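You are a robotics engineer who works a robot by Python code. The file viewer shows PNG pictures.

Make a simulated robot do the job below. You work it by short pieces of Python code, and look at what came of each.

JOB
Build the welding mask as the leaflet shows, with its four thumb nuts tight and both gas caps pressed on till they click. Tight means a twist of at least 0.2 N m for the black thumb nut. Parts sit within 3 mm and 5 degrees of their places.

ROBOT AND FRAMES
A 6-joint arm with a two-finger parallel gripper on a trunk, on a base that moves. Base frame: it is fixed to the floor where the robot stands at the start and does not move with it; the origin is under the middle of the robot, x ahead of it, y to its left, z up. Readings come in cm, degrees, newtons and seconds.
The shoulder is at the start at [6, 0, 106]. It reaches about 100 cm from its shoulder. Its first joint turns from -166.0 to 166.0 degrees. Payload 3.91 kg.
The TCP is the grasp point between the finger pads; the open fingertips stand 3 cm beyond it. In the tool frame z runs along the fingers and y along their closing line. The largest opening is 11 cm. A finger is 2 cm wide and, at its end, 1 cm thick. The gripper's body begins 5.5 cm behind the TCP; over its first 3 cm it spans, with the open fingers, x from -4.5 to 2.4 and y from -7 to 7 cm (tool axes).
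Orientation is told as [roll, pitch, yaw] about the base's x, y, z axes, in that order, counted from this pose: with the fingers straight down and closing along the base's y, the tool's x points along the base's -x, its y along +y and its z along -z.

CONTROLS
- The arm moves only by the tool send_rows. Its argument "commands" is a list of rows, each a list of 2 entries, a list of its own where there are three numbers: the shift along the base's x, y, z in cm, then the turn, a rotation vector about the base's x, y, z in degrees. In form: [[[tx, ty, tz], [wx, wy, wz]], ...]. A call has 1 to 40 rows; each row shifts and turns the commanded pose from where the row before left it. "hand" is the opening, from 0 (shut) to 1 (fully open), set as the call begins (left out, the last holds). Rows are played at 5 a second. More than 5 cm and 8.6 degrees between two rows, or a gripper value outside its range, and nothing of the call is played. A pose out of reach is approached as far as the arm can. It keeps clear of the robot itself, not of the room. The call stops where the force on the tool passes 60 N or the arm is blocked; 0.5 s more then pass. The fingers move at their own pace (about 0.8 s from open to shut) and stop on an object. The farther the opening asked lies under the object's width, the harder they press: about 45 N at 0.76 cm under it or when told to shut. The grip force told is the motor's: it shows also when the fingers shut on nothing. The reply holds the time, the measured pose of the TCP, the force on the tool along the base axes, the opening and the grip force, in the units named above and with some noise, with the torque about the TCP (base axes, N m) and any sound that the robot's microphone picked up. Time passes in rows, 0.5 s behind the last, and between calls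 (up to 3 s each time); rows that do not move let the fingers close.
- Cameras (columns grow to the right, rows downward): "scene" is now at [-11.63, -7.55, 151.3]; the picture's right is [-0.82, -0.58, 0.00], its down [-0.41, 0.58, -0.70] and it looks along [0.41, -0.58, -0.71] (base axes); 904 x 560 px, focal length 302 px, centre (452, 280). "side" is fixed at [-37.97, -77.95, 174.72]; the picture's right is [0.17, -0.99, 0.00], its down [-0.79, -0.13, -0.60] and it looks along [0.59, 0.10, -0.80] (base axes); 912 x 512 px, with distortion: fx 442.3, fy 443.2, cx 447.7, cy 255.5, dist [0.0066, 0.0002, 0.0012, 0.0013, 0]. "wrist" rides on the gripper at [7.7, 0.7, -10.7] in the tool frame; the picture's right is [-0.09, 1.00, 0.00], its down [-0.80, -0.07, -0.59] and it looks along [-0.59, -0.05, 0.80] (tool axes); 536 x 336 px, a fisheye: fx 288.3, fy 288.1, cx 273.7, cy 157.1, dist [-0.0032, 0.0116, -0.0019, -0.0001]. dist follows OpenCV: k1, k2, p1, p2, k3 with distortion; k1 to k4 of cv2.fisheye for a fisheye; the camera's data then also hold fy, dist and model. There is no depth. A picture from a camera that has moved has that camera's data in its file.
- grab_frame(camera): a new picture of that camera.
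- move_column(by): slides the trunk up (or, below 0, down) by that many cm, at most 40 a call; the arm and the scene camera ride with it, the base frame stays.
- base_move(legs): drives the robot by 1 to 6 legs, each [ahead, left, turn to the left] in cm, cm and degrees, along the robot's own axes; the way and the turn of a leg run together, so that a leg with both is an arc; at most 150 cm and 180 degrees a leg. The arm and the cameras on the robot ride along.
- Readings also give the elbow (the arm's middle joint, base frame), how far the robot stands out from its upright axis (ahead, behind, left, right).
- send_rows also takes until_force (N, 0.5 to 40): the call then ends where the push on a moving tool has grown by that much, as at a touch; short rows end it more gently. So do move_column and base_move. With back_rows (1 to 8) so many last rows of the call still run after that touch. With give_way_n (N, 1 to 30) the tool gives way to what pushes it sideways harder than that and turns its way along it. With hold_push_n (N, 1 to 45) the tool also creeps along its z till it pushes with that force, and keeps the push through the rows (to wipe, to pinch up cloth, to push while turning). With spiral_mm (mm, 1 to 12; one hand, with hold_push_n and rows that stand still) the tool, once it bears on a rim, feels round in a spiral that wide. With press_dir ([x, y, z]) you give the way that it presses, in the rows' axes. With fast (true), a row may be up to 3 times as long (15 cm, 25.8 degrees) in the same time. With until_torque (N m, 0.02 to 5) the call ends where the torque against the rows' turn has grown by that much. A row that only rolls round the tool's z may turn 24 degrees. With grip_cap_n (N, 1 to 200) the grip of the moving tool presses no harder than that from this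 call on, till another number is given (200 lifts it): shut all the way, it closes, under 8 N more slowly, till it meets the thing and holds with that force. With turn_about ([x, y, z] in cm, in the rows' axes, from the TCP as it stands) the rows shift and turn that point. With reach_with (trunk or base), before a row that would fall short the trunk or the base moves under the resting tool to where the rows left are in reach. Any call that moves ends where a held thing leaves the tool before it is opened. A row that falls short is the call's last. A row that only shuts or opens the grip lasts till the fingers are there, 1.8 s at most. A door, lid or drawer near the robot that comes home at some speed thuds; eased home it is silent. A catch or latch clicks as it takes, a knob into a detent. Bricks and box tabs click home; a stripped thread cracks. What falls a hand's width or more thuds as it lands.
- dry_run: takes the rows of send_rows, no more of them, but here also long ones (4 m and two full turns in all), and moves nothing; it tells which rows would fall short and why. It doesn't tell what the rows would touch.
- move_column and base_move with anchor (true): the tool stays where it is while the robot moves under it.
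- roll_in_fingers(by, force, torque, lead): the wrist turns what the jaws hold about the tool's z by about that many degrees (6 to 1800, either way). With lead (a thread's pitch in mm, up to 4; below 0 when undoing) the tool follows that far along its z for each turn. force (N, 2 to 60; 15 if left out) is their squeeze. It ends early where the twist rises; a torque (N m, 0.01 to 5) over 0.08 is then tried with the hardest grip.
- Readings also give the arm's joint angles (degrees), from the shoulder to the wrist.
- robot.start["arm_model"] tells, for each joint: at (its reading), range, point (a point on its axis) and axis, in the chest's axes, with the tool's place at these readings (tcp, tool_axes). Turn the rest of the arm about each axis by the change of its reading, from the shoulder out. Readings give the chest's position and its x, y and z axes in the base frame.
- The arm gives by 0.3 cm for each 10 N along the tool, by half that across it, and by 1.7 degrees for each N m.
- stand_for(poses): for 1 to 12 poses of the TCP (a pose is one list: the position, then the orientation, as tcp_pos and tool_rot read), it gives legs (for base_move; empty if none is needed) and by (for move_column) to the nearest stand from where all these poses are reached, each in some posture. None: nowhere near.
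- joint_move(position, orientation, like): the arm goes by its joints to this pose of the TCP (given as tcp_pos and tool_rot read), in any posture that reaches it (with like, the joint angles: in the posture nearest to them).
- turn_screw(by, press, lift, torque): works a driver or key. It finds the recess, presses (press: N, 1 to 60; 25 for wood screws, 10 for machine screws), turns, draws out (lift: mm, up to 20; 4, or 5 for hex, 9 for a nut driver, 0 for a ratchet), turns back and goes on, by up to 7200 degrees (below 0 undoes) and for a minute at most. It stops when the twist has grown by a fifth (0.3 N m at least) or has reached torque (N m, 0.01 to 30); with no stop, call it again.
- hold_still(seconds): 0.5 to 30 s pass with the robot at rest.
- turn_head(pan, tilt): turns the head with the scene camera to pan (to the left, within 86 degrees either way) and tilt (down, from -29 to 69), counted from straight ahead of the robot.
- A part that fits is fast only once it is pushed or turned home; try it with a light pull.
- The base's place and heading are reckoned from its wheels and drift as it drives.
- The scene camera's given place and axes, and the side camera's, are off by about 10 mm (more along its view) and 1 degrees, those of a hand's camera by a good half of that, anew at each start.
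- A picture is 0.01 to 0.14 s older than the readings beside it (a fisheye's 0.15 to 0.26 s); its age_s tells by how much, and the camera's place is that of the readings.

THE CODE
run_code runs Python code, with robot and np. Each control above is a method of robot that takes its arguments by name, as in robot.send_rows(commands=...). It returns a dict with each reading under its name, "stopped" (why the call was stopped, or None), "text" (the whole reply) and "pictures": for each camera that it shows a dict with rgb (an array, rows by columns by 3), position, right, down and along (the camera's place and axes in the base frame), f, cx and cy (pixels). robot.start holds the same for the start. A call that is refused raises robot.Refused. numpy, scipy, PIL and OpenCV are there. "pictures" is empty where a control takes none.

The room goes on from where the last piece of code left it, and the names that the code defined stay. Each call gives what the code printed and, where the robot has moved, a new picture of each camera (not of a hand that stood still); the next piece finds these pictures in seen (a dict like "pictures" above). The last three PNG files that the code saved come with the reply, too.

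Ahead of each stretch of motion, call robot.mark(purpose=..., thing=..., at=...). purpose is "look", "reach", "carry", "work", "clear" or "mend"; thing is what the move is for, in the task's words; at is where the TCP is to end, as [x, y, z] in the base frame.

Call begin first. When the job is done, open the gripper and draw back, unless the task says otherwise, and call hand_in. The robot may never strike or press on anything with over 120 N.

Request:
begin()

```text
The code runs in /workdir/runs/start0.
time: 0.0
tcp_pos: [41.11, -15.44, 113.91]
tool_rot: [-0.1, 0.0, 0.0]
ft_force: [0.3, -0.6, 0.8]
moment: [-0.04, 0.0, -0.03]
finger_gap: 11.0
grip_force: 0.0
joint angles: [13.9, 12.5, 0.0, 93.4, 0.0, 74.1, -13.9]
elbow: [10.34, -1.17, 149.34]
trunk travel left (down, up): [-47.5, 6.5]
robot x, y, heading: [0.21, 0.05, 0.3]
stands out: [47.1, 28.0, 28.0, 28.0]
chest position: [0.04, 0.0, 106.04]
chest axes: [[1.0, 0.0, -0.0004], [0.0, 1.0, 0.0003], [0.0004, -0.0003, 1.0]]
head pan, tilt: [-54.7, 45.1]
at 0 s; pictures: scene, wrist, side
```

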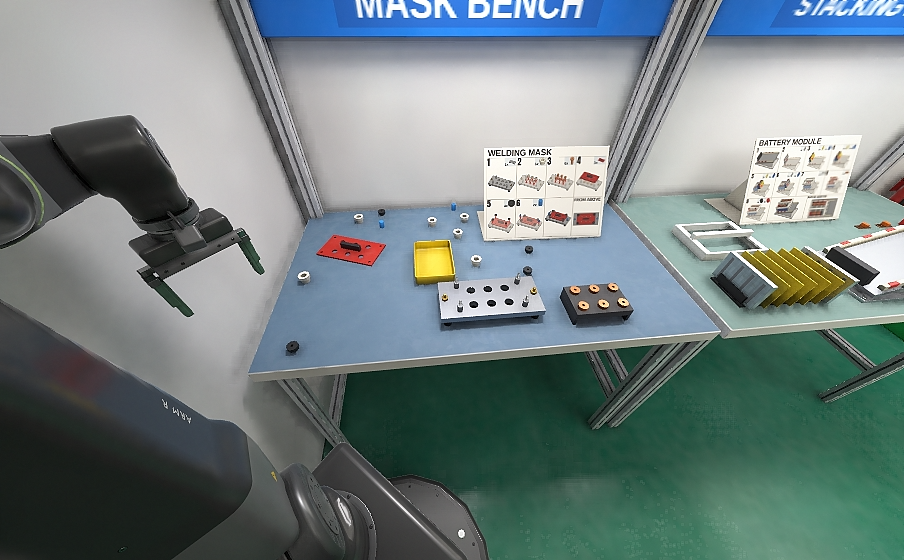

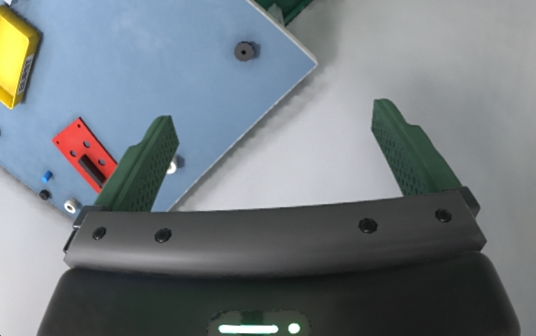

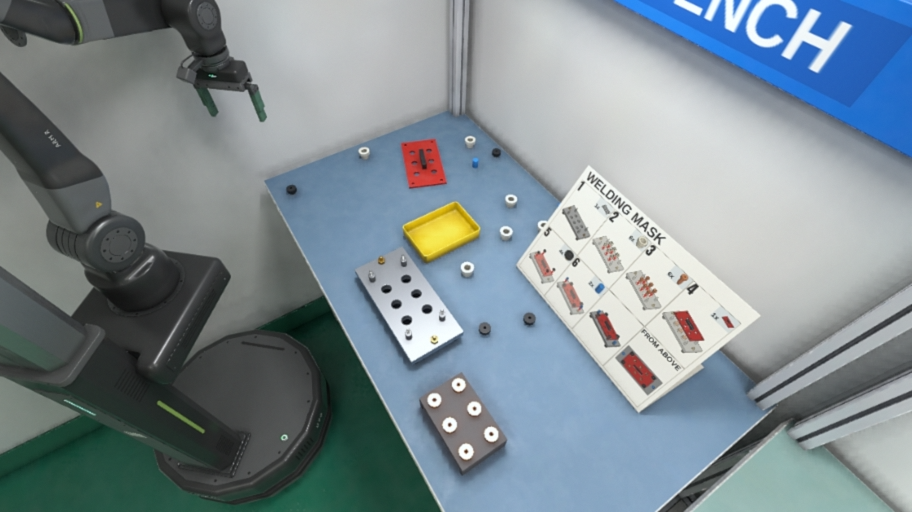

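```python
import cv2, json
from PIL import Image
S=robot.start
print(S.keys())
for k,v in S['pictures'].items():
    print(k,{a:(b if a!='rgb' else b.shape) for a,b in v.items()})
print(S['arm_model'])
def crop(img,box,s,name):
    x0,y0,x1,y1=box
    c=cv2.resize(img[y0:y1,x0:x1],None,fx=s,fy=s,interpolation=cv2.INTER_CUBIC)
    Image.fromarray(c).save(name)
crop(S['pictures']['scene']['rgb'],(470,135,620,250),8,'a.png')
crop(S['pictures']['side']['rgb'],(505,155,775,420),4,'b.png')
crop(S['pictures']['side']['rgb'],(260,110,580,490),3,'c.png')
```

```text
dict_keys(['stopped', 'text', 'time', 'tcp_pos', 'tool_rot', 'ft_force', 'moment', 'finger_gap', 'grip_force', 'joint angles', 'elbow', 'trunk travel left (down, up)', 'robot x, y, heading', 'stands out', 'chest position', 'chest axes', 'head pan, tilt', 'pictures', 'arm_model'])
scene {'position': array([-11.63,  -7.55, 151.3 ]), 'right': array([-8.162e-01, -5.777e-01,  1.000e-04]), 'down': array([-0.4099,  0.5789, -0.7049]), 'along': array([ 0.4071, -0.5754, -0.7093]), 'f': 301.9, 'cx': 452.0, 'cy': 280.0, 'age_s': 0.043, 'rgb': (560, 904, 3)}
wrist {'position': array([ 33.36, -14.79, 124.77]), 'right': array([ 8.670e-02,  9.962e-01, -5.000e-04]), 'down': array([ 0.801 , -0.0694,  0.5947]), 'along': array([ 0.5924, -0.0519, -0.804 ]), 'f': 288.3, 'cx': 273.7, 'cy': 157.1, 'fy': 288.1, 'dist': array([-0.0032,  0.0116, -0.0019, -0.0001]), 'model': 'fisheye', 'age_s': 0.229, 'rgb': (336, 536, 3)}
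side {'position': array([-37.97, -77.95, 174.72]), 'right': array([ 0.1672, -0.9859,  0.    ]), 'down': array([-0.7912, -0.1342, -0.5967]), 'along': array([ 0.5883,  0.0998, -0.8025]), 'f': 442.3, 'cx': 447.7, 'cy': 255.5, 'fy': 443.2, 'dist': array([0.0066, 0.0002, 0.0012, 0.0013, 0.    ]), 'model': 'radial', 'age_s': 0.054, 'rgb': (512, 912, 3)}
{'at': [13.93, 12.48, 0.0, 93.4, 0.0, 74.12, -13.93], 'range': [[-164.0, 164.0], [-84.0, 118.0], [0.0, 0.0], [2.0, 152.0], [-164.0, 164.0], [-115.0, 115.0], [-172.0, 172.0]], 'point': [[5.96, 0.03, -17.99], [5.96, 0.04, 0.01], [8.66, -0.63, 12.61], [10.22, -1.01, 43.08], [19.65, -3.35, 35.12], [40.94, -15.34, 28.44], [40.94, -15.34, 21.44]], 'axis': [[0.0004, -0.0003, -1.0], [0.2407, 0.9706, -0.0002], [0.0, 0.0, 0.0], [0.2407, 0.9706, -0.0002], [0.9336, -0.2316, -0.2732], [0.2407, 0.9706, -0.0003], [0.0004, -0.0003, -1.0]], 'slides': [False, False, False, False, False, False, False], 'tcp': [40.95, -15.35, 7.94], 'tool_axes': [[-1.0, 0.0, -0.0004], [0.0, 1.0, -0.0003], [0.0004, -0.0003, -1.0]]}
at 0 s; pictures: a.png, b.png, c.png
```

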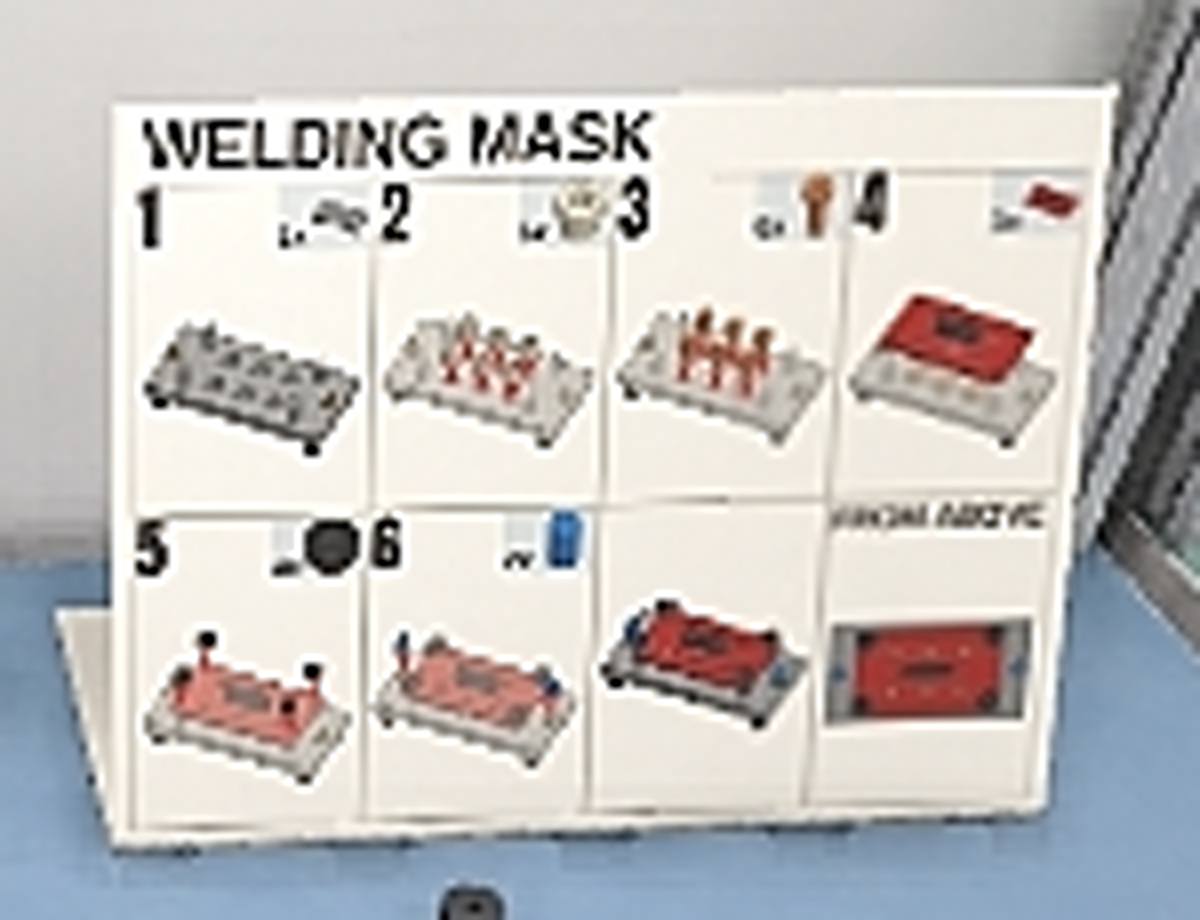

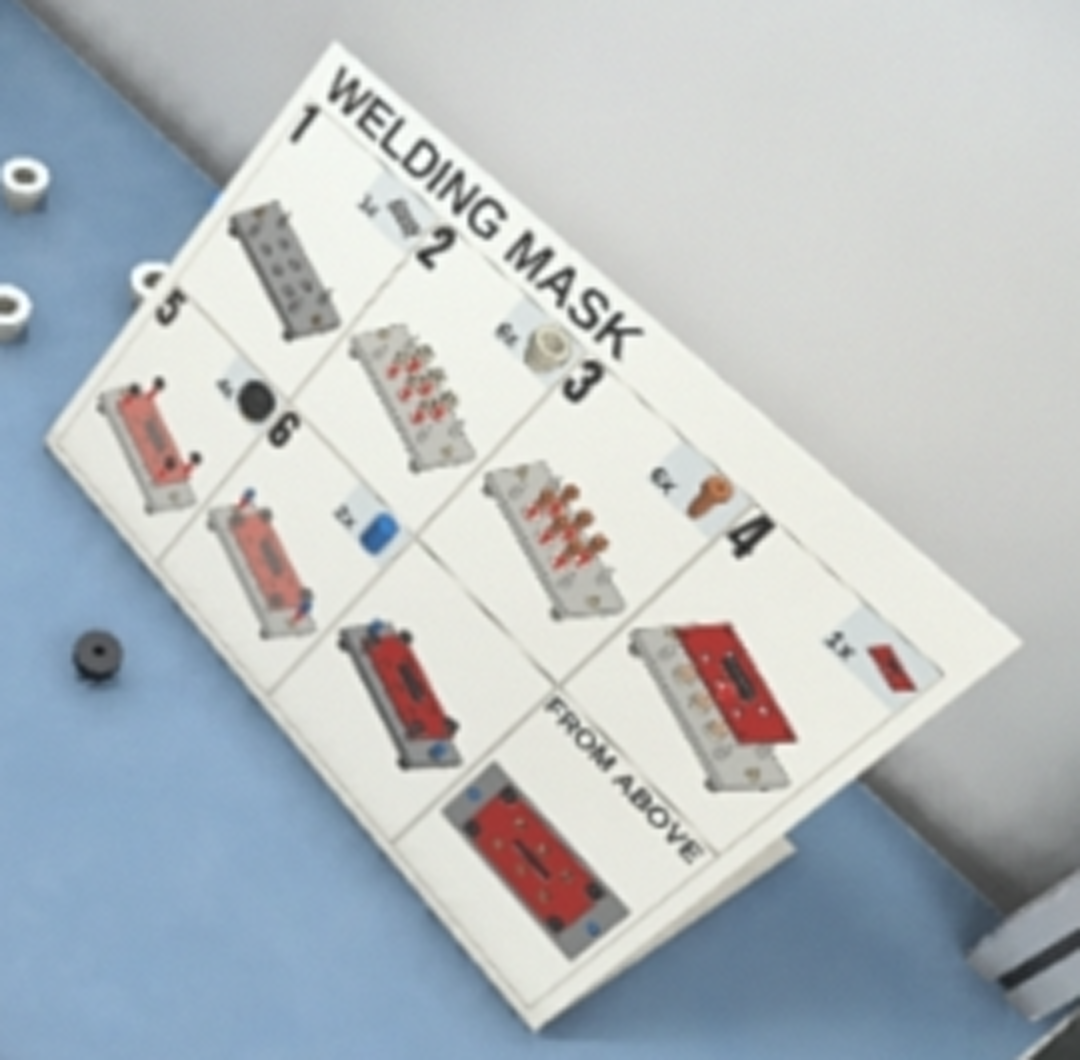

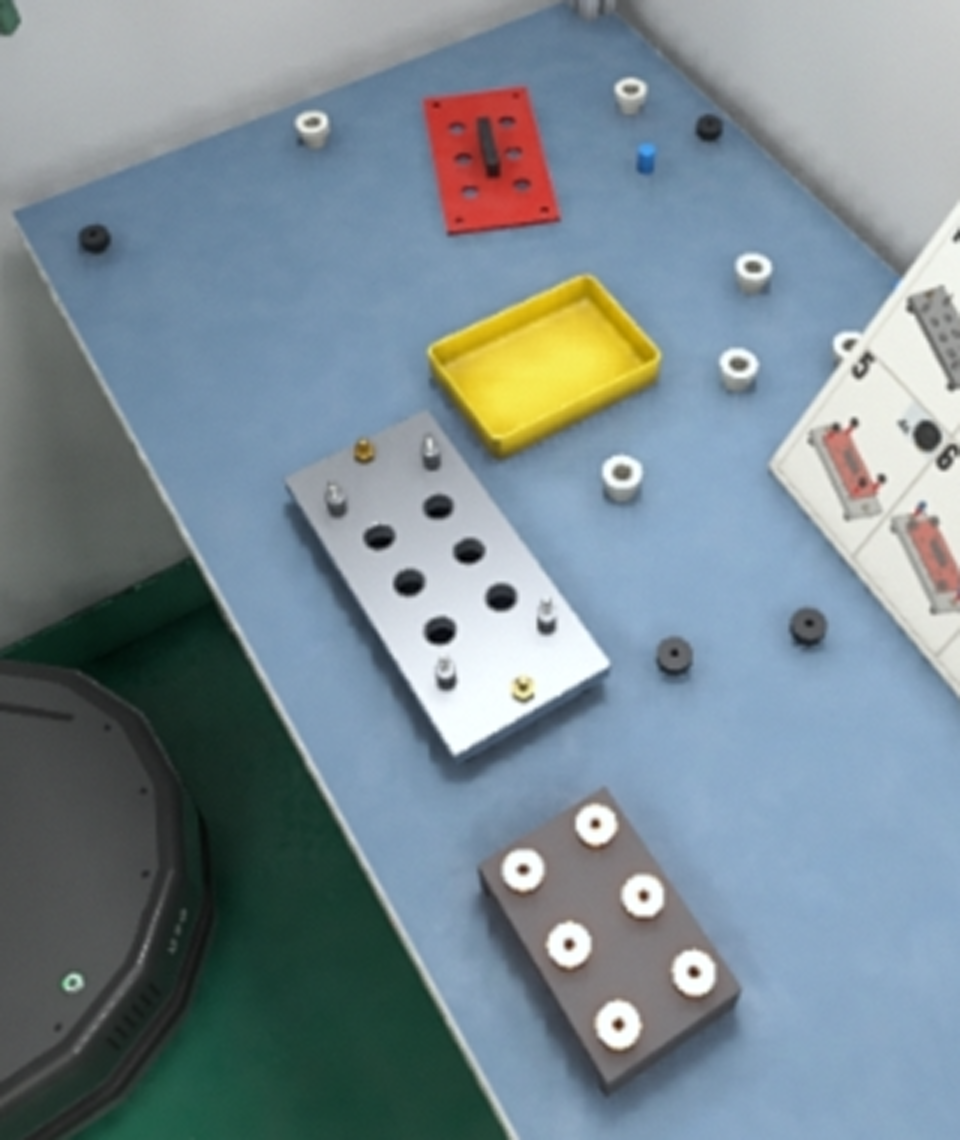

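```python
import time
def avg(cam,n=8):
    ims=[];p=None
    for i in range(n):
        r=robot.grab_frame(camera=cam); p=r['pictures'][cam]; ims.append(p['rgb'].astype(np.float32))
    q=dict(p); q['rgb']=np.clip(np.mean(ims,0)+0.5,0,255).astype(np.uint8); return q
sc0=avg('scene'); sd0=avg('side'); wr0=avg('wrist')
print(robot.grab_frame(camera='wrist')['text'])
print(sc0['position'],wr0['position'])
crop(sc0['rgb'],(270,190,470,370),6,'a.png')
crop(sc0['rgb'],(420,190,650,340),6,'b.png')
crop(sc0['rgb'],(470,135,620,250),8,'c.png')
```

```text
taken
[-11.63  -7.55 151.3 ] [ 33.36 -14.79 124.77]
at 0 s; pictures: a.png, b.png, c.png
```

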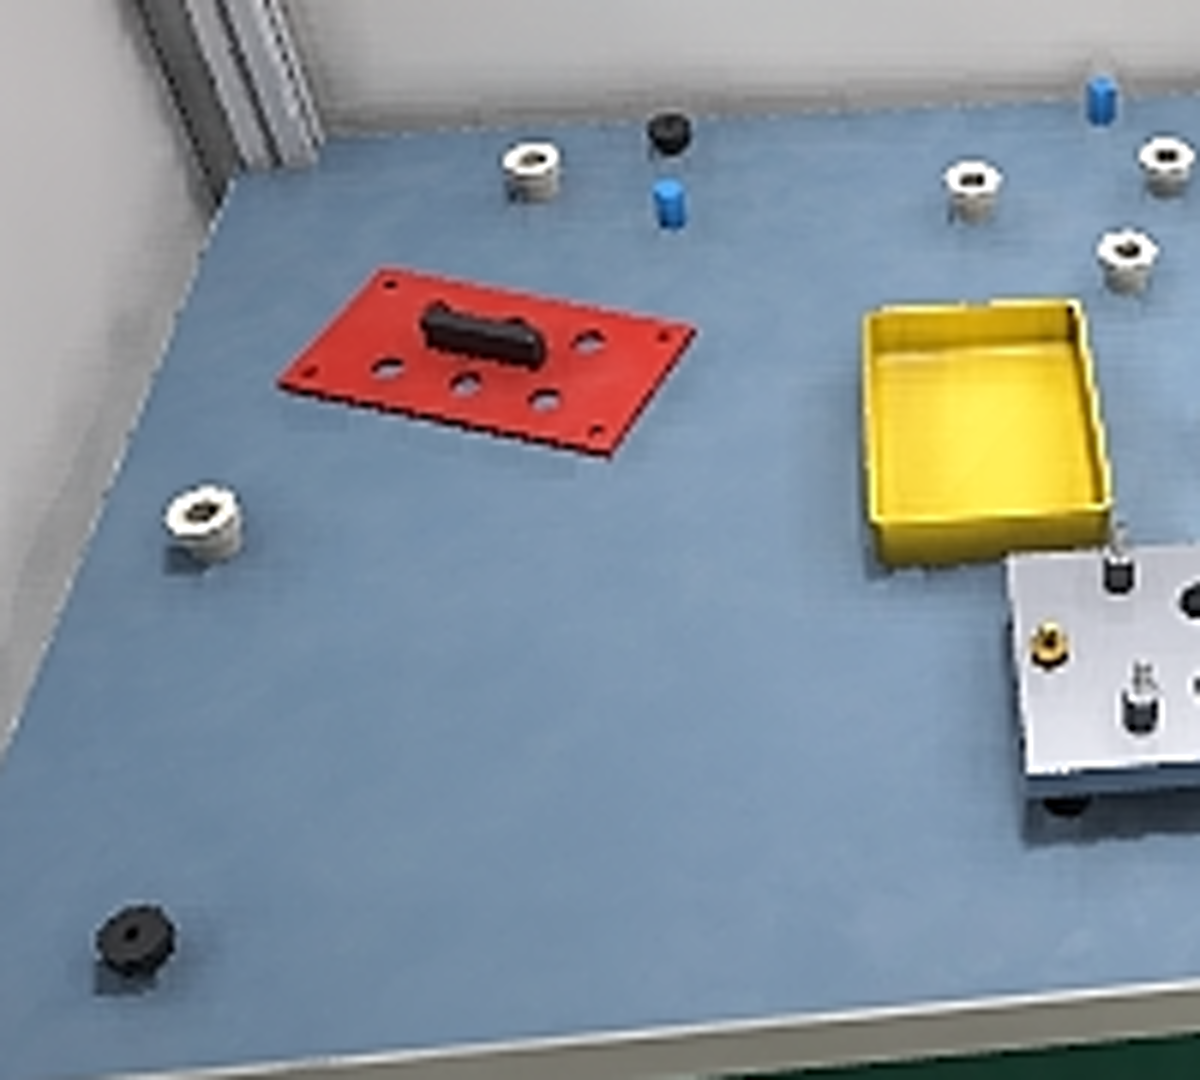

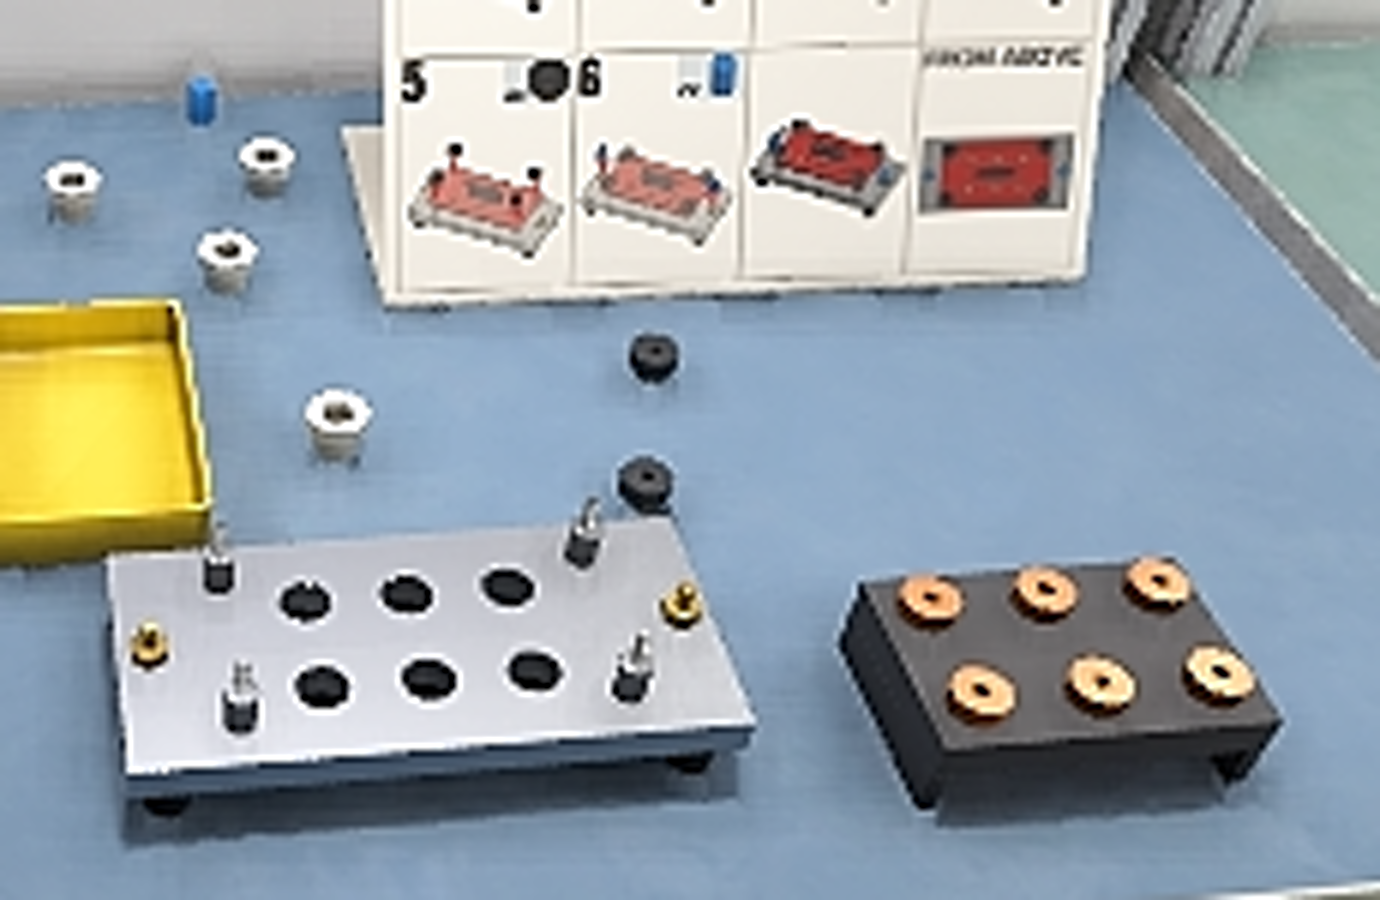

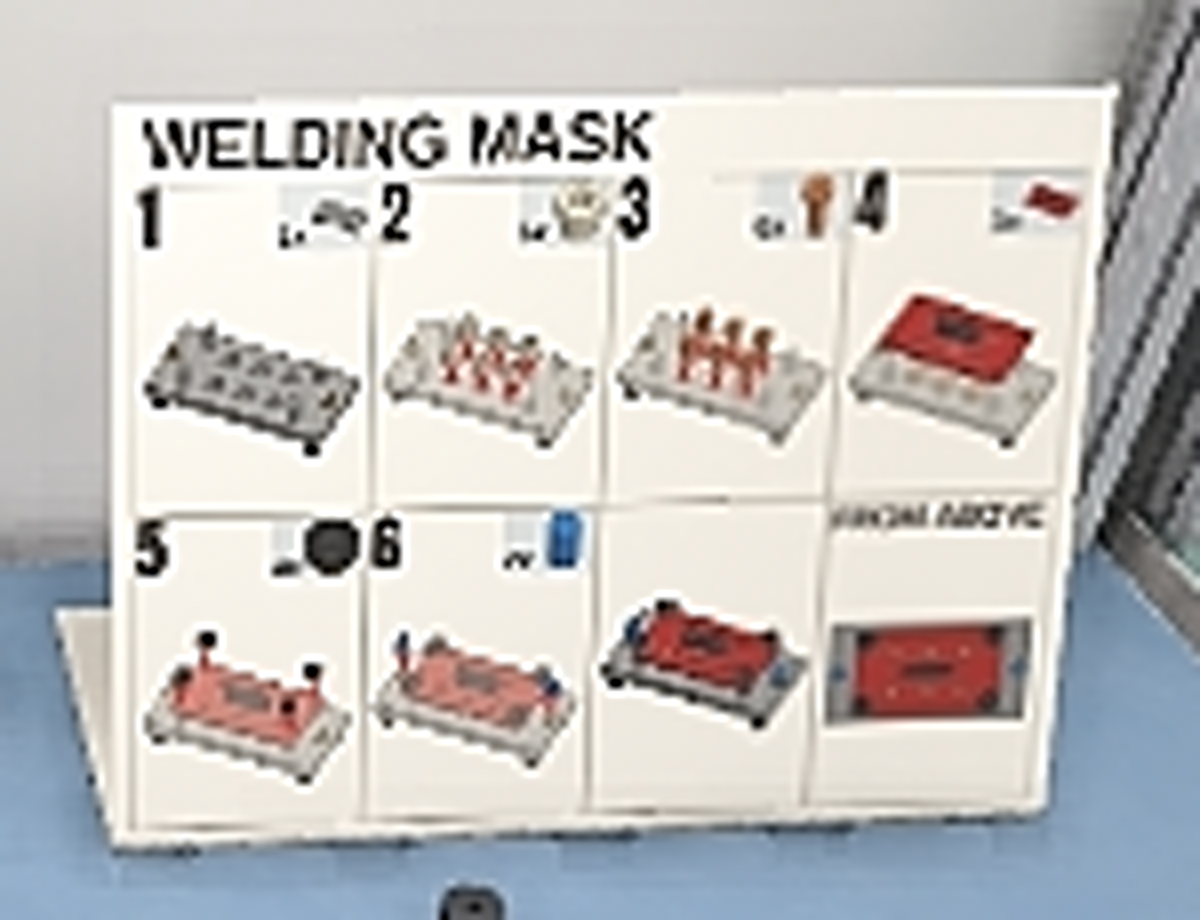

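```python
from scipy.spatial.transform import Rotation as Rot
from scipy.optimize import least_squares
np.set_printoptions(precision=2,suppress=True,linewidth=160)
def camR(p):
    M=np.array([p['right'],p['down'],p['along']],float).T
    U,_,Vt=np.linalg.svd(M); return U@Vt
def unproj(p,uv):
    uv=np.atleast_2d(np.array(uv,float))
    K=np.array([[p['f'],0,p['cx']],[0,p.get('fy',p['f']),p['cy']],[0,0,1]])
    m=p.get('model')
    if m=='fisheye':
        x=(uv[:,0]-K[0,2])/K[0,0]; y=(uv[:,1]-K[1,2])/K[1,1]; td=np.hypot(x,y); t=td.copy(); k=p['dist']
        for i in range(10): t=td/(1+k[0]*t**2+k[1]*t**4+k[2]*t**6+k[3]*t**8)
        s=np.sin(t)/np.maximum(td,1e-9)
        return np.c_[x*s,y*s,np.cos(t)]
    elif m=='radial': n=cv2.undistortPoints(uv.reshape(-1,1,2),K,np.array(p['dist'])).reshape(-1,2)
    else: n=(uv-K[:2,2])/[K[0,0],K[1,1]]
    d=np.c_[n,np.ones(len(n))]; return d/np.linalg.norm(d,axis=1,keepdims=True)
def projc(p,Xc):
    Xc=np.atleast_2d(Xc); m=p.get('model'); fx=p['f']; fy=p.get('fy',fx)
    if m=='fisheye':
        r=np.hypot(Xc[:,0],Xc[:,1]); t=np.arctan2(r,Xc[:,2]); k=p['dist']
        td=t*(1+k[0]*t**2+k[1]*t**4+k[2]*t**6+k[3]*t**8); s=td/np.maximum(r,1e-9)
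        return np.c_[fx*Xc[:,0]*s+p['cx'],fy*Xc[:,1]*s+p['cy']]
    x=Xc[:,0]/Xc[:,2]; y=Xc[:,1]/Xc[:,2]
    if m=='radial':
        k1,k2,p1,p2,k3=p['dist']; r2=x*x+y*y; c=1+k1*r2+k2*r2**2+k3*r2**3
        x,y=x*c+2*p1*x*y+p2*(r2+2*x*x), y*c+p1*(r2+2*y*y)+2*p2*x*y
    return np.c_[fx*x+p['cx'],fy*y+p['cy']]
def proj(p,X): return projc(p,(np.atleast_2d(X)-p['position'])@camR(p))
def ray(p,uv): return np.array(p['position'],float), (unproj(p,uv)@camR(p).T)[0]
def tri(obs):
    A=np.zeros((3,3));b=np.zeros(3);L=[]
    for p,uv in obs:
        o,d=ray(p,uv); M=np.eye(3)-np.outer(d,d); A+=M; b+=M@o; L.append((o,M))
    X=np.linalg.solve(A,b); return X,[np.linalg.norm(M@(X-o)) for o,M in L]
def onz(p,uv,z):
    o,d=ray(p,uv); return o+d*(z-o[2])/d[2]
def cp(x0,y0,s): return lambda X,Y:(x0+X/s-0.5,y0+Y/s-0.5)
a=cp(270,190,6); b=cp(420,190,6); c=cp(260,110,3)
O_sc=dict(sA=a(203,513),sB=a(532,161),sC=a(972,181),sD=a(1167,157),sE=a(1127,250),sF=b(338,412),n1=a(132,934),n2=a(669,124),n3=b(653,351),n4=b(646,476),c1=a(668,187),c2=a(1101,80),
 r1=a(390,285),r2=a(664,336),r3=a(596,430),r4=a(309,372),
 h1=b(305,601),h2=b(407,594),h3=b(508,587),h4=b(323,687),h5=b(429,679),h6=b(534,671),
 z1=b(931,597),z2=b(1045,588),z3=b(1158,580),z4=b(982,690),z5=b(1102,682),z6=b(1220,673),
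 p1=b(108,555),p2=b(668,517),p3=b(755,722),p4=b(127,773),t1=(248,374),l1=(483.5,148),l2=(609,145.5),l3=b(384,305),l4=b(1086,278))
d=cp(505,155,4)
O_sd=dict(sA=c(312,122),sB=c(630,88),sC=c(753,267),sE=c(738,363),sD=c(851,347),sF=c(622,472),n1=c(94,233),n2=c(709,122),n3=c(808,622),n4=c(674,653),c1=c(646,149),
 r4=c(436,105),r1=c(516,96),r2=c(545,210),r3=c(459,220),
 h1=c(438,506),h2=c(469,550),h3=c(501,597),h4=c(379,537),h5=c(409,582),h6=c(440,630),
 z1=c(596,824),z2=c(643,896),z3=c(693,972),z4=c(523,870),z5=c(569,944),z6=c(618,1024),
 p1=c(425,411),p2=c(610,664),p3=c(455,755),p4=c(286,482),t1=c(14,213),l1=d(334,40),l2=d(1022,641),l3=d(46,440),l4=d(536,1030))
P0={}
for k in O_sc:
    if k in O_sd:
        X,e=tri([(sc0,O_sc[k]),(sd0,O_sd[k])]); P0[k]=X; print(k,X,np.array(e))
crop(wr0['rgb'],(0,0,330,240),4,'a.png')
```

```text
sA [ 62.45 -35.07  86.81] [0.87 0.87]
sB [ 72.29 -66.1   87.33] [0.8 0.8]
sC [ 49.08 -80.73  87.06] [0.59 0.59]
sD [ 40.75 -89.93  87.12] [0.51 0.51]
sE [ 37.27 -80.43  87.1 ] [0.48 0.48]
sF [ 24.37 -72.2   86.81] [0.41 0.41]
n1 [ 45.03 -18.42  85.29] [0.76 0.76]
n2 [ 69.   -74.64  86.81] [0.8 0.8]
n3 [ 13.31 -87.94  86.03] [0.18 0.18]
n4 [  9.12 -78.29  85.92] [0.21 0.21]
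c1 [ 63.35 -68.96  87.33] [0.8 0.8]
r1 [ 72.02 -54.16  85.09] [0.93 0.93]
r2 [ 55.58 -60.24  85.03] [0.77 0.77]
r3 [ 52.87 -52.28  84.96] [0.75 0.75]
r4 [ 69.21 -46.21  85.12] [0.95 0.95]
h1 [ 17.76 -58.5   88.07] [0.34 0.34]
h2 [ 14.12 -61.75  88.06] [0.26 0.26]
h3 [ 10.44 -64.98  88.06] [0.22 0.22]
h4 [ 14.27 -54.61  87.91] [0.32 0.32]
h5 [ 10.65 -57.86  87.93] [0.24 0.24]
h6 [  6.99 -61.08  87.95] [0.19 0.19]
z1 [ -6.27 -74.65  89.5 ] [0.01 0.01]
z2 [-10.42 -78.31  89.52] [0.03 0.03]
z3 [-14.55 -81.93  89.53] [0.09 0.09]
z4 [-10.05 -70.47  89.44] [0.03 0.03]
z5 [-14.19 -74.12  89.41] [0.13 0.13]
z6 [-18.32 -77.78  89.39] [0.18 0.18]
p1 [ 26.95 -55.33  88.18] [0.54 0.54]
p2 [  6.26 -73.83  88.11] [0.17 0.17]
p3 [ -2.4  -64.24  87.88] [0.08 0.08]
p4 [ 18.68 -45.78  87.32] [0.53 0.53]
t1 [48.64 -7.87 82.8 ] [0.76 0.76]
l1 [ 37.53 -95.24 111.4 ] [0.43 0.43]
l2 [   5.03 -121.6   111.57] [0.04 0.04]
l3 [ 28.52 -84.08  84.76] [0.35 0.35]
l4 [  -4.33 -110.68   85.18] [0.15 0.15]
at 0 s; pictures: a.png
```

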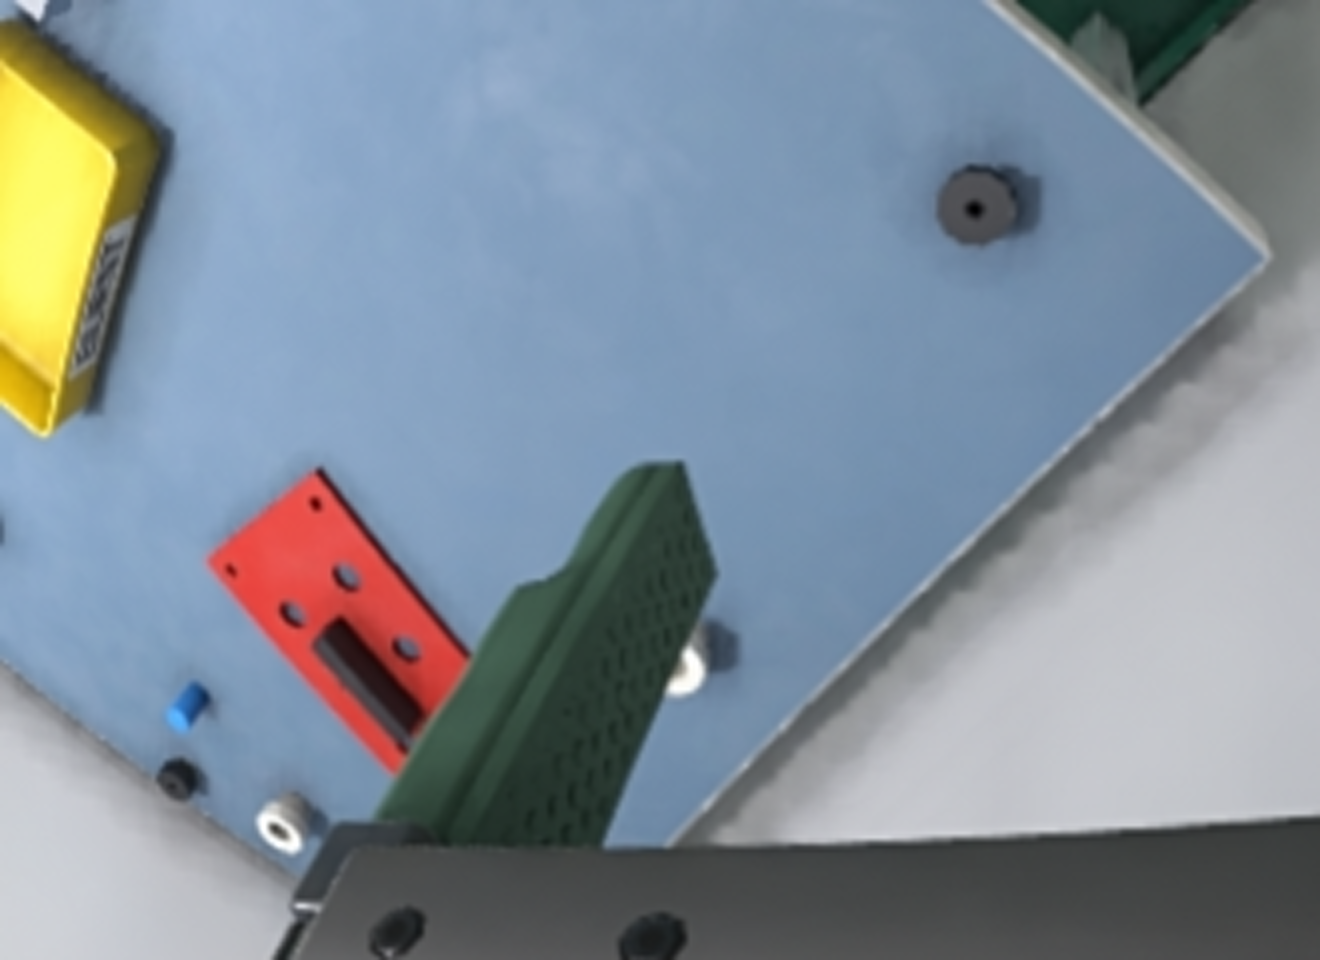

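```python
P0['c2']=onz(sc0,O_sc['c2'],87.3)
uu=np.array([0.777,0.629,0]);vv=np.array([0.629,-0.777,0])
def UV(X): return np.array([X@uu,X@vv,X[2]])
for k in P0: print(k,UV(P0[k]))
for uv in [(248,374),(720,331),(324,212),(440,205.5),(308,220),(608,203)]:
    print(uv,UV(onz(sc0,uv,84.6)))
for uv in [(265,181),(443,511),(466,116),(555,196),(450,111)]:
    print('sd',uv,UV(onz(sd0,uv,84.6)))
crop(sd0['rgb'],(0,150,340,510),3,'a.png')
crop(sc0['rgb'],(200,380,520,560),4,'b.png')
poses=[list(P0[k][:2])+[88,0,0,-51] for k in ['sA','sB','sD','n2','c2','n1','z3','z6','h4','n3']]
try:
    print(robot.stand_for(poses=[[float(x) for x in p] for p in poses])['text'])
except Exception as e: print(e)
```

```text
sA [26.46 66.53 86.81]
sB [14.59 96.83 87.33]
sC [-12.64  93.6   87.06]
sD [-24.91  95.51  87.12]
sE [-21.63  85.94  87.1 ]
sF [-26.48  71.43  86.81]
n1 [23.4  42.63 85.29]
n2 [  6.67 101.4   86.81]
n3 [-44.98  76.7   86.03]
n4 [-42.16  66.57  85.92]
c1 [ 5.84 93.43 87.33]
r1 [21.89 87.38 85.09]
r2 [ 5.3  81.76 85.03]
r3 [ 8.2  73.88 84.96]
r4 [24.71 79.44 85.12]
h1 [-23.    56.63  88.07]
h2 [-27.87  56.86  88.06]
h3 [-32.76  57.06  88.06]
h4 [-23.26  51.41  87.91]
h5 [-28.12  51.65  87.93]
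h6 [-32.98  51.86  87.95]
z1 [-51.83  54.06  89.5 ]
z2 [-57.35  54.29  89.52]
z3 [-62.83  54.51  89.53]
z4 [-52.14  48.44  89.44]
z5 [-57.65  48.67  89.41]
z6 [-63.16  48.91  89.39]
p1 [-13.86  59.95  88.18]
p2 [-41.57  61.3   88.11]
p3 [-42.27  48.41  87.88]
p4 [-14.28  47.32  87.32]
t1 [32.84 36.71 82.8 ]
l1 [-30.75  97.61 111.4 ]
l2 [-72.58  97.65 111.57]
l3 [-30.73  83.26  84.76]
l4 [-72.98  83.27  85.18]
c2 [-21.11 105.45  87.3 ]
(248, 374) [32.37 36.35 84.6 ]
(720, 331) [-88.15  40.94  84.6 ]
(324, 212) [ 30.68 106.35  84.6 ]
(440, 205.5) [-15.93 108.23  84.6 ]
(308, 220) [ 35.56 101.02  84.6 ]
(608, 203) [-85.93 105.67  84.6 ]
sd (265, 181) [29.33 36.5  84.6 ]
sd (443, 511) [-68.78  41.18  84.6 ]
sd (466, 116) [ 27.01 103.01  84.6 ]
sd (555, 196) [-16.79 106.1   84.6 ]
sd (450, 111) [31.99 99.73 84.6 ]
legs: [[15.0, -37.5, 0.0], [0.0, 0.0, -15.0]]
by: -20.0
at 0 s; pictures: scene, wrist, side, a.png, b.png
```

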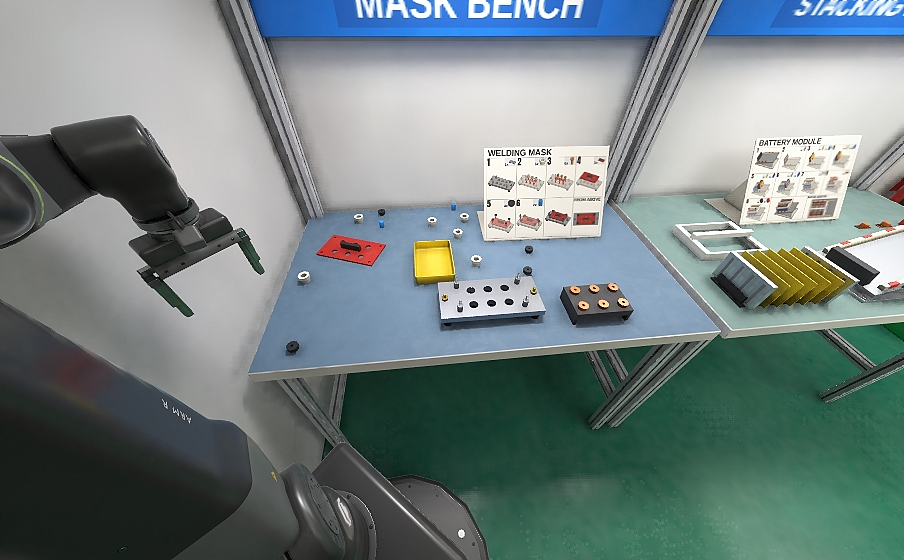

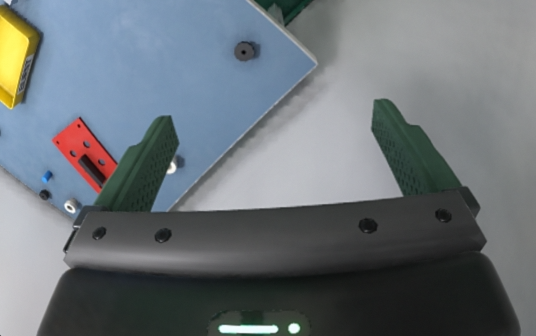

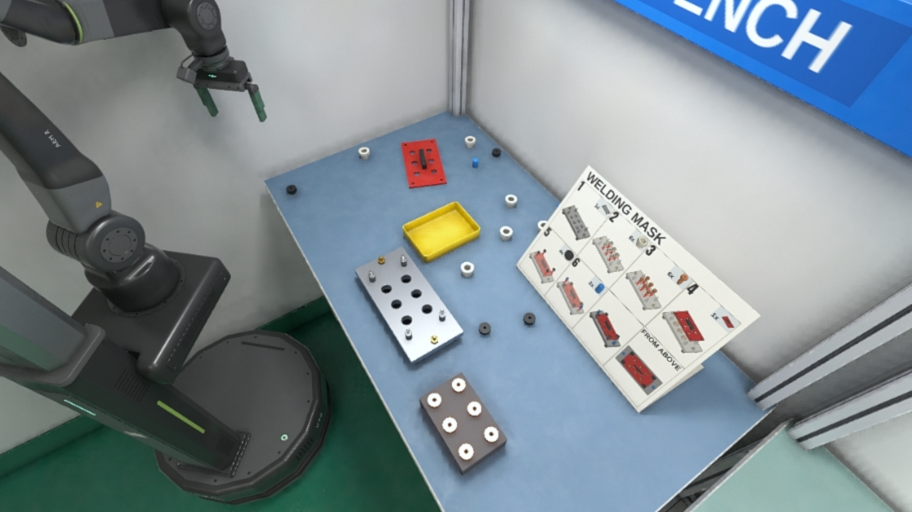

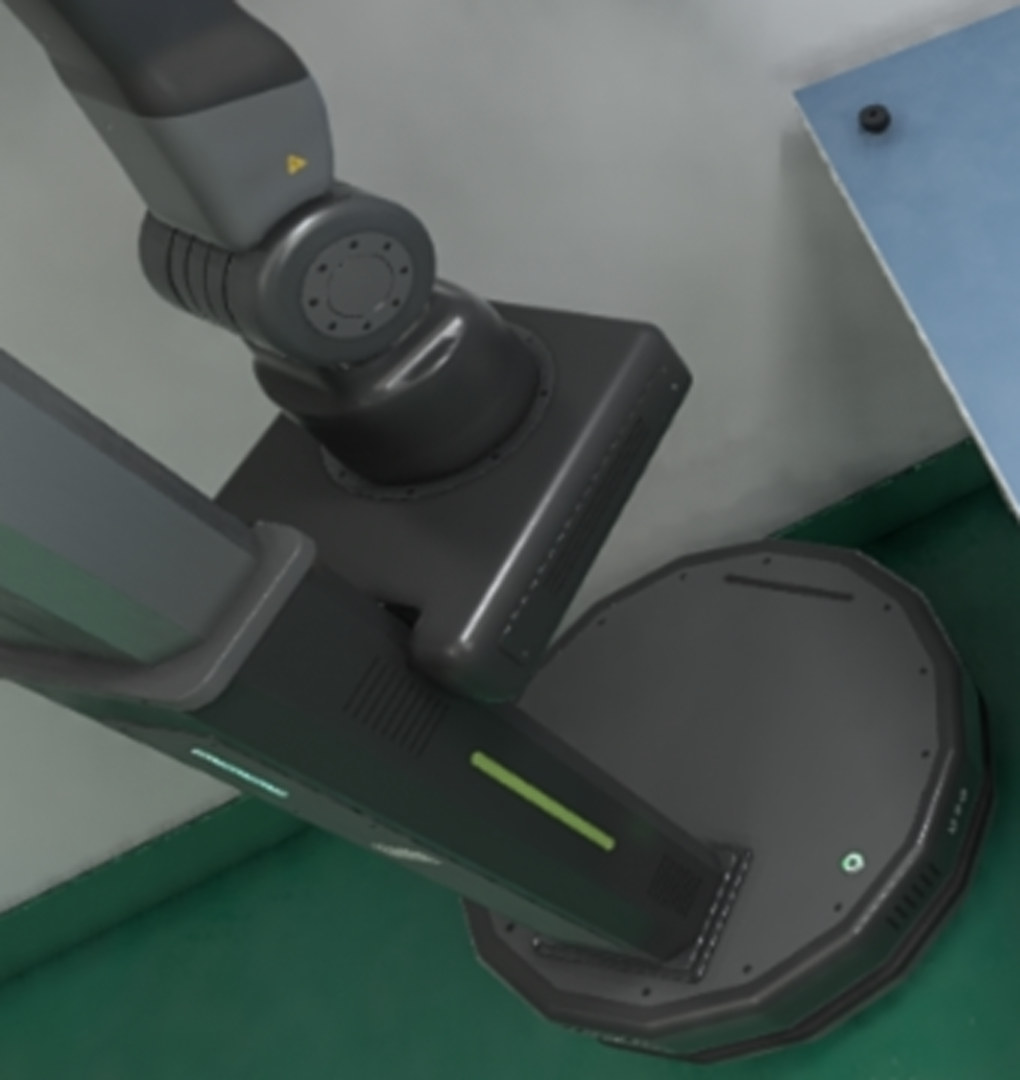

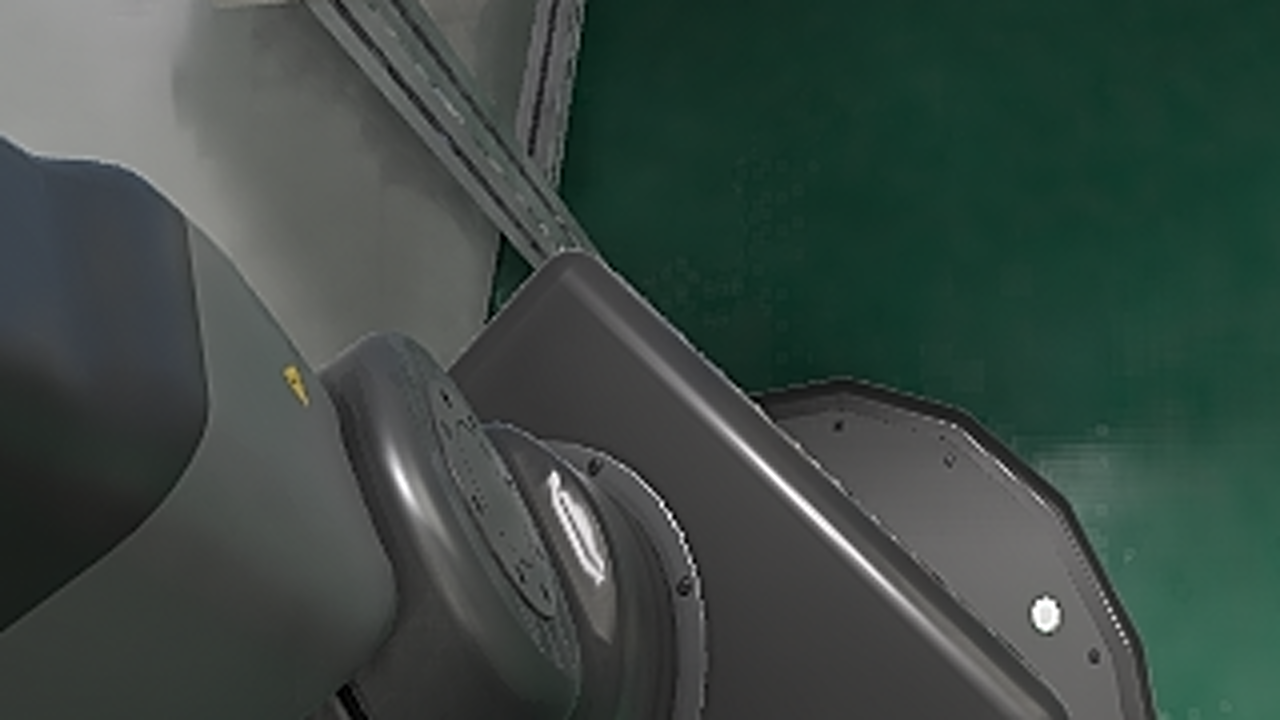

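```python
print(tri([(sc0,(342.5,442.5)),(sd0,(217.3,258))]))
e=cp(0,150,3)
for z in [86,88]:
  print(z,[onz(sd0,e(*q),z) for q in [(655,325),(455,660),(500,303),(283,412),(420,620)]])
  print(z,[onz(sc0,q,z) for q in [(343,443),(465,555),(313,470)]])
w=cp(0,0,4)
O_wr0=dict(n1=w(975,208),r3=w(315,503),r2=w(231,570),c1=w(181,716),n2=w(172,786),sB=w(279,829),t1=w(1270,256))
def adj(p,d):
    q=dict(p); R=Rot.from_rotvec(np.radians(d[3:6])).as_matrix()@camR(p)
    q['position']=np.array(p['position'])+d[:3]; q['right'],q['down'],q['along']=R.T; return q
keys=[k for k in P0 if k not in('t1','p4')]
groups={'s':['sA','sB','sC','sD','sE','sF'],'n':['n1','n2','n3','n4'],'c':['c1','c2'],'r':['r1','r2','r3','r4'],'h':['h1','h2','h3','h4','h5','h6','p1','p2','p3'],'z':['z1','z2','z3','z4','z5','z6']}
def res(x):
    cs=[adj(sc0,x[0:6]),adj(sd0,x[6:12]),adj(wr0,x[12:18])]
    X=dict(zip(keys,x[18:].reshape(-1,3))); r=list(x[:12]/1.0)+list(x[12:18]/0.6)
    for cam,O in zip(cs,[O_sc,O_sd,O_wr0]):
        for k in O:
            if k in X: r+=list((proj(cam,X[k])[0]-O[k])/0.4)
    for g in groups.values():
        zs=np.array([X[k][2] for k in g]); r+=list((zs-zs.mean())/0.03)
    return np.array(r)
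s=least_squares(res,np.r_[np.zeros(18),np.concatenate([P0[k] for k in keys])],loss='soft_l1')
print(s.cost,s.x[:18].reshape(3,6))
P1=dict(zip(keys,s.x[18:].reshape(-1,3)))
sc0a=adj(sc0,s.x[:6]); sd0a=adj(sd0,s.x[6:12])
for k in keys: print(k,P1[k],UV(P1[k]))
zt=P1['r1'][2]-0.3
for uv in [(248,374),(720,331),(324,212),(440,205.5),(308,220),(608,203)]:
    print(uv,UV(onz(sc0a,uv,zt)))
print(tri([(sc0a,(342.5,442.5)),(sd0a,(217.3,258))]))
```

```text
(array([ 16.84, -10.73,  86.38]), [np.float64(0.28061007833535534), np.float64(0.2806100783353367)])
86 [array([ 16.83, -10.58,  86.  ]), array([-12.54, -10.56,  86.  ]), array([16.81,  3.33, 86.  ]), array([ 4.02, 14.35, 86.  ]), array([-10.22,  -6.43,  86.  ])]
86 [array([ 17.16, -10.8 ,  86.  ]), array([-11.7 , -11.08,  86.  ]), array([18.1 , -4.44, 86.  ])]
88 [array([ 15.59, -12.1 ,  88.  ]), array([-13.12, -12.08,  88.  ]), array([15.58,  1.5 , 88.  ]), array([ 3.07, 12.27, 88.  ]), array([-10.85,  -8.05,  88.  ])]
88 [array([ 16.28, -10.7 ,  88.  ]), array([-11.69, -10.97,  88.  ]), array([17.19, -4.53, 88.  ])]
8.007349414768193 [[ 0.44 -1.36 -0.89 -0.17  0.73  0.2 ]
 [-0.2  -0.1   0.39  0.03  0.01 -0.33]
 [-0.07  0.39  0.11  0.   -0.12 -0.14]]
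sA [ 61.5  -35.88  86.84] [25.22 66.56 86.84]
sB [ 71.82 -66.8   86.84] [13.79 97.08 86.84]
sC [ 48.62 -81.26  86.84] [-13.33  93.72  86.84]
sD [ 40.41 -90.46  86.84] [-25.5   95.7   86.84]
sE [ 36.94 -80.92  86.84] [-22.2   86.11  86.84]
sF [ 23.95 -72.6   86.85] [-27.05  71.48  86.85]
n1 [ 43.64 -19.52  86.14] [21.63 42.61 86.14]
n2 [ 68.81 -75.37  86.15] [  6.06 101.85  86.15]
n3 [ 12.98 -88.28  86.14] [-45.44  76.76  86.14]
n4 [  8.77 -78.59  86.14] [-42.62  66.58  86.14]
c1 [ 63.1  -69.6   86.62] [ 5.25 93.77 86.62]
r1 [ 71.27 -54.86  84.86] [20.87 87.46 84.86]
r2 [ 55.05 -60.84  84.86] [ 4.5  81.9  84.86]
r3 [ 52.2  -52.93  84.87] [ 7.26 73.96 84.87]
r4 [ 68.5  -46.95  84.86] [23.69 79.57 84.86]
h1 [ 17.24 -58.89  88.48] [-23.65  56.6   88.48]
h2 [ 13.65 -62.11  88.48] [-28.46  56.84  88.48]
h3 [ 10.03 -65.3   88.48] [-33.28  57.05  88.48]
h4 [ 13.73 -55.01  88.48] [-23.94  51.38  88.48]
h5 [ 10.18 -58.22  88.48] [-28.71  51.63  88.48]
h6 [  6.59 -61.4   88.48] [-33.5   51.85  88.48]
z1 [ -6.48 -74.9   89.94] [-52.15  54.12  89.94]
z2 [-10.6  -78.54  89.94] [-57.64  54.36  89.94]
z3 [-14.69 -82.15  89.94] [-63.09  54.6   89.94]
z4 [-10.23 -70.72  89.94] [-52.43  48.51  89.94]
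z5 [-14.32 -74.36  89.94] [-57.9   48.77  89.94]
z6 [-18.42 -78.    89.94] [-63.38  49.02  89.94]
p1 [ 26.33 -55.78  88.48] [-14.62  59.91  88.48]
p2 [  5.91 -74.1   88.47] [-42.02  61.3   88.47]
p3 [ -2.7  -64.52  88.48] [-42.68  48.44  88.48]
l1 [ 37.73 -95.95 110.75] [-31.03  98.29 110.75]
l2 [   5.29 -122.64  110.93] [-73.03  98.62 110.93]
l3 [ 28.13 -84.5   84.7 ] [-31.29  83.35  84.7 ]
l4 [  -4.49 -111.1    85.22] [-73.37  83.5   85.22]
c2 [ 49.19 -95.61  86.62] [-21.92 105.23  86.62]
(248, 374) [30.11 36.25 84.56]
(720, 331) [-89.06  42.02  84.56]
(324, 212) [ 28.46 104.    84.56]
(440, 205.5) [-16.79 106.84  84.56]
(308, 220) [33.16 98.77 84.56]
(608, 203) [-86.2  105.91  84.56]
(array([ 15.68, -12.13,  88.09]), [np.float64(0.17599659842759402), np.float64(0.17599659842758866)])
at 0 s; pictures: none, as the robot has not moved
```

```python
AM=S['arm_model']
def fk(q):
    # chest frame
    T=np.eye(4); pts=[]
    for i in range(7):
        ax=np.array(AM['axis'][i]); p=np.array(AM['point'][i])
        pts.append(T[:3,:3]@p+T[:3,3])
        if np.linalg.norm(ax)<0.5: continue
        R=Rot.from_rotvec(ax/np.linalg.norm(ax)*np.radians(q[i]-AM['at'][i])).as_matrix()
        M=np.eye(4);M[:3,:3]=R;M[:3,3]=p-R@p; T=T@M
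    return T[:3,:3]@np.array(AM['tcp'])+T[:3,3], T[:3,:3]@np.array(AM['tool_axes']).T, pts
for j4 in [2,10,20,30,40,152]:
    q=list(AM['at']); q[3]=j4; _,_,pts=fk(q); print(j4,np.linalg.norm(pts[5]-pts[1]))
# shelf outline overlay
def draw(p,pts,box,s,name,labels=None,lines=None):
    x0,y0,x1,y1=box
    c=cv2.resize(p['rgb'][y0:y1,x0:x1],None,fx=s,fy=s,interpolation=cv2.INTER_CUBIC).copy()
    f=lambda X:(proj(p,X)+0.5-[x0,y0])*s-0.5
    if pts is not None and len(pts):
        for i,u in enumerate(f(np.array(pts))):
            cv2.drawMarker(c,(int(round(u[0])),int(round(u[1]))),(255,0,255),cv2.MARKER_CROSS,9,1)
            if labels: cv2.putText(c,labels[i],(int(u[0])+6,int(u[1])-6),0,0.45,(255,0,255),1)
    for L in (lines or []):
        cv2.polylines(c,[np.round(f(np.array(L))*16).astype(np.int32)],False,(0,255,0),1,cv2.LINE_AA,4)
    Image.fromarray(c).save(name)
box=lambda z:[[17,-13.5,z],[17,13.5,z],[-14,13.5,z],[-14,-13.5,z],[17,-13.5,z]]
draw(sd0a,[[6,0,88],[6,0,106]],(0,150,340,510),3,'a.png',lines=[box(88),box(82)])
draw(sc0a,[[6,0,88]],(200,380,520,560),4,'b.png',lines=[box(88),box(82)])
```

```text
2 79.0854312838752
10 78.105489177955
20 76.35455915469419
30 74.03245069885973
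40 71.15780573838754
152 13.309701504624728
at 0 s; pictures: a.png, b.png
```

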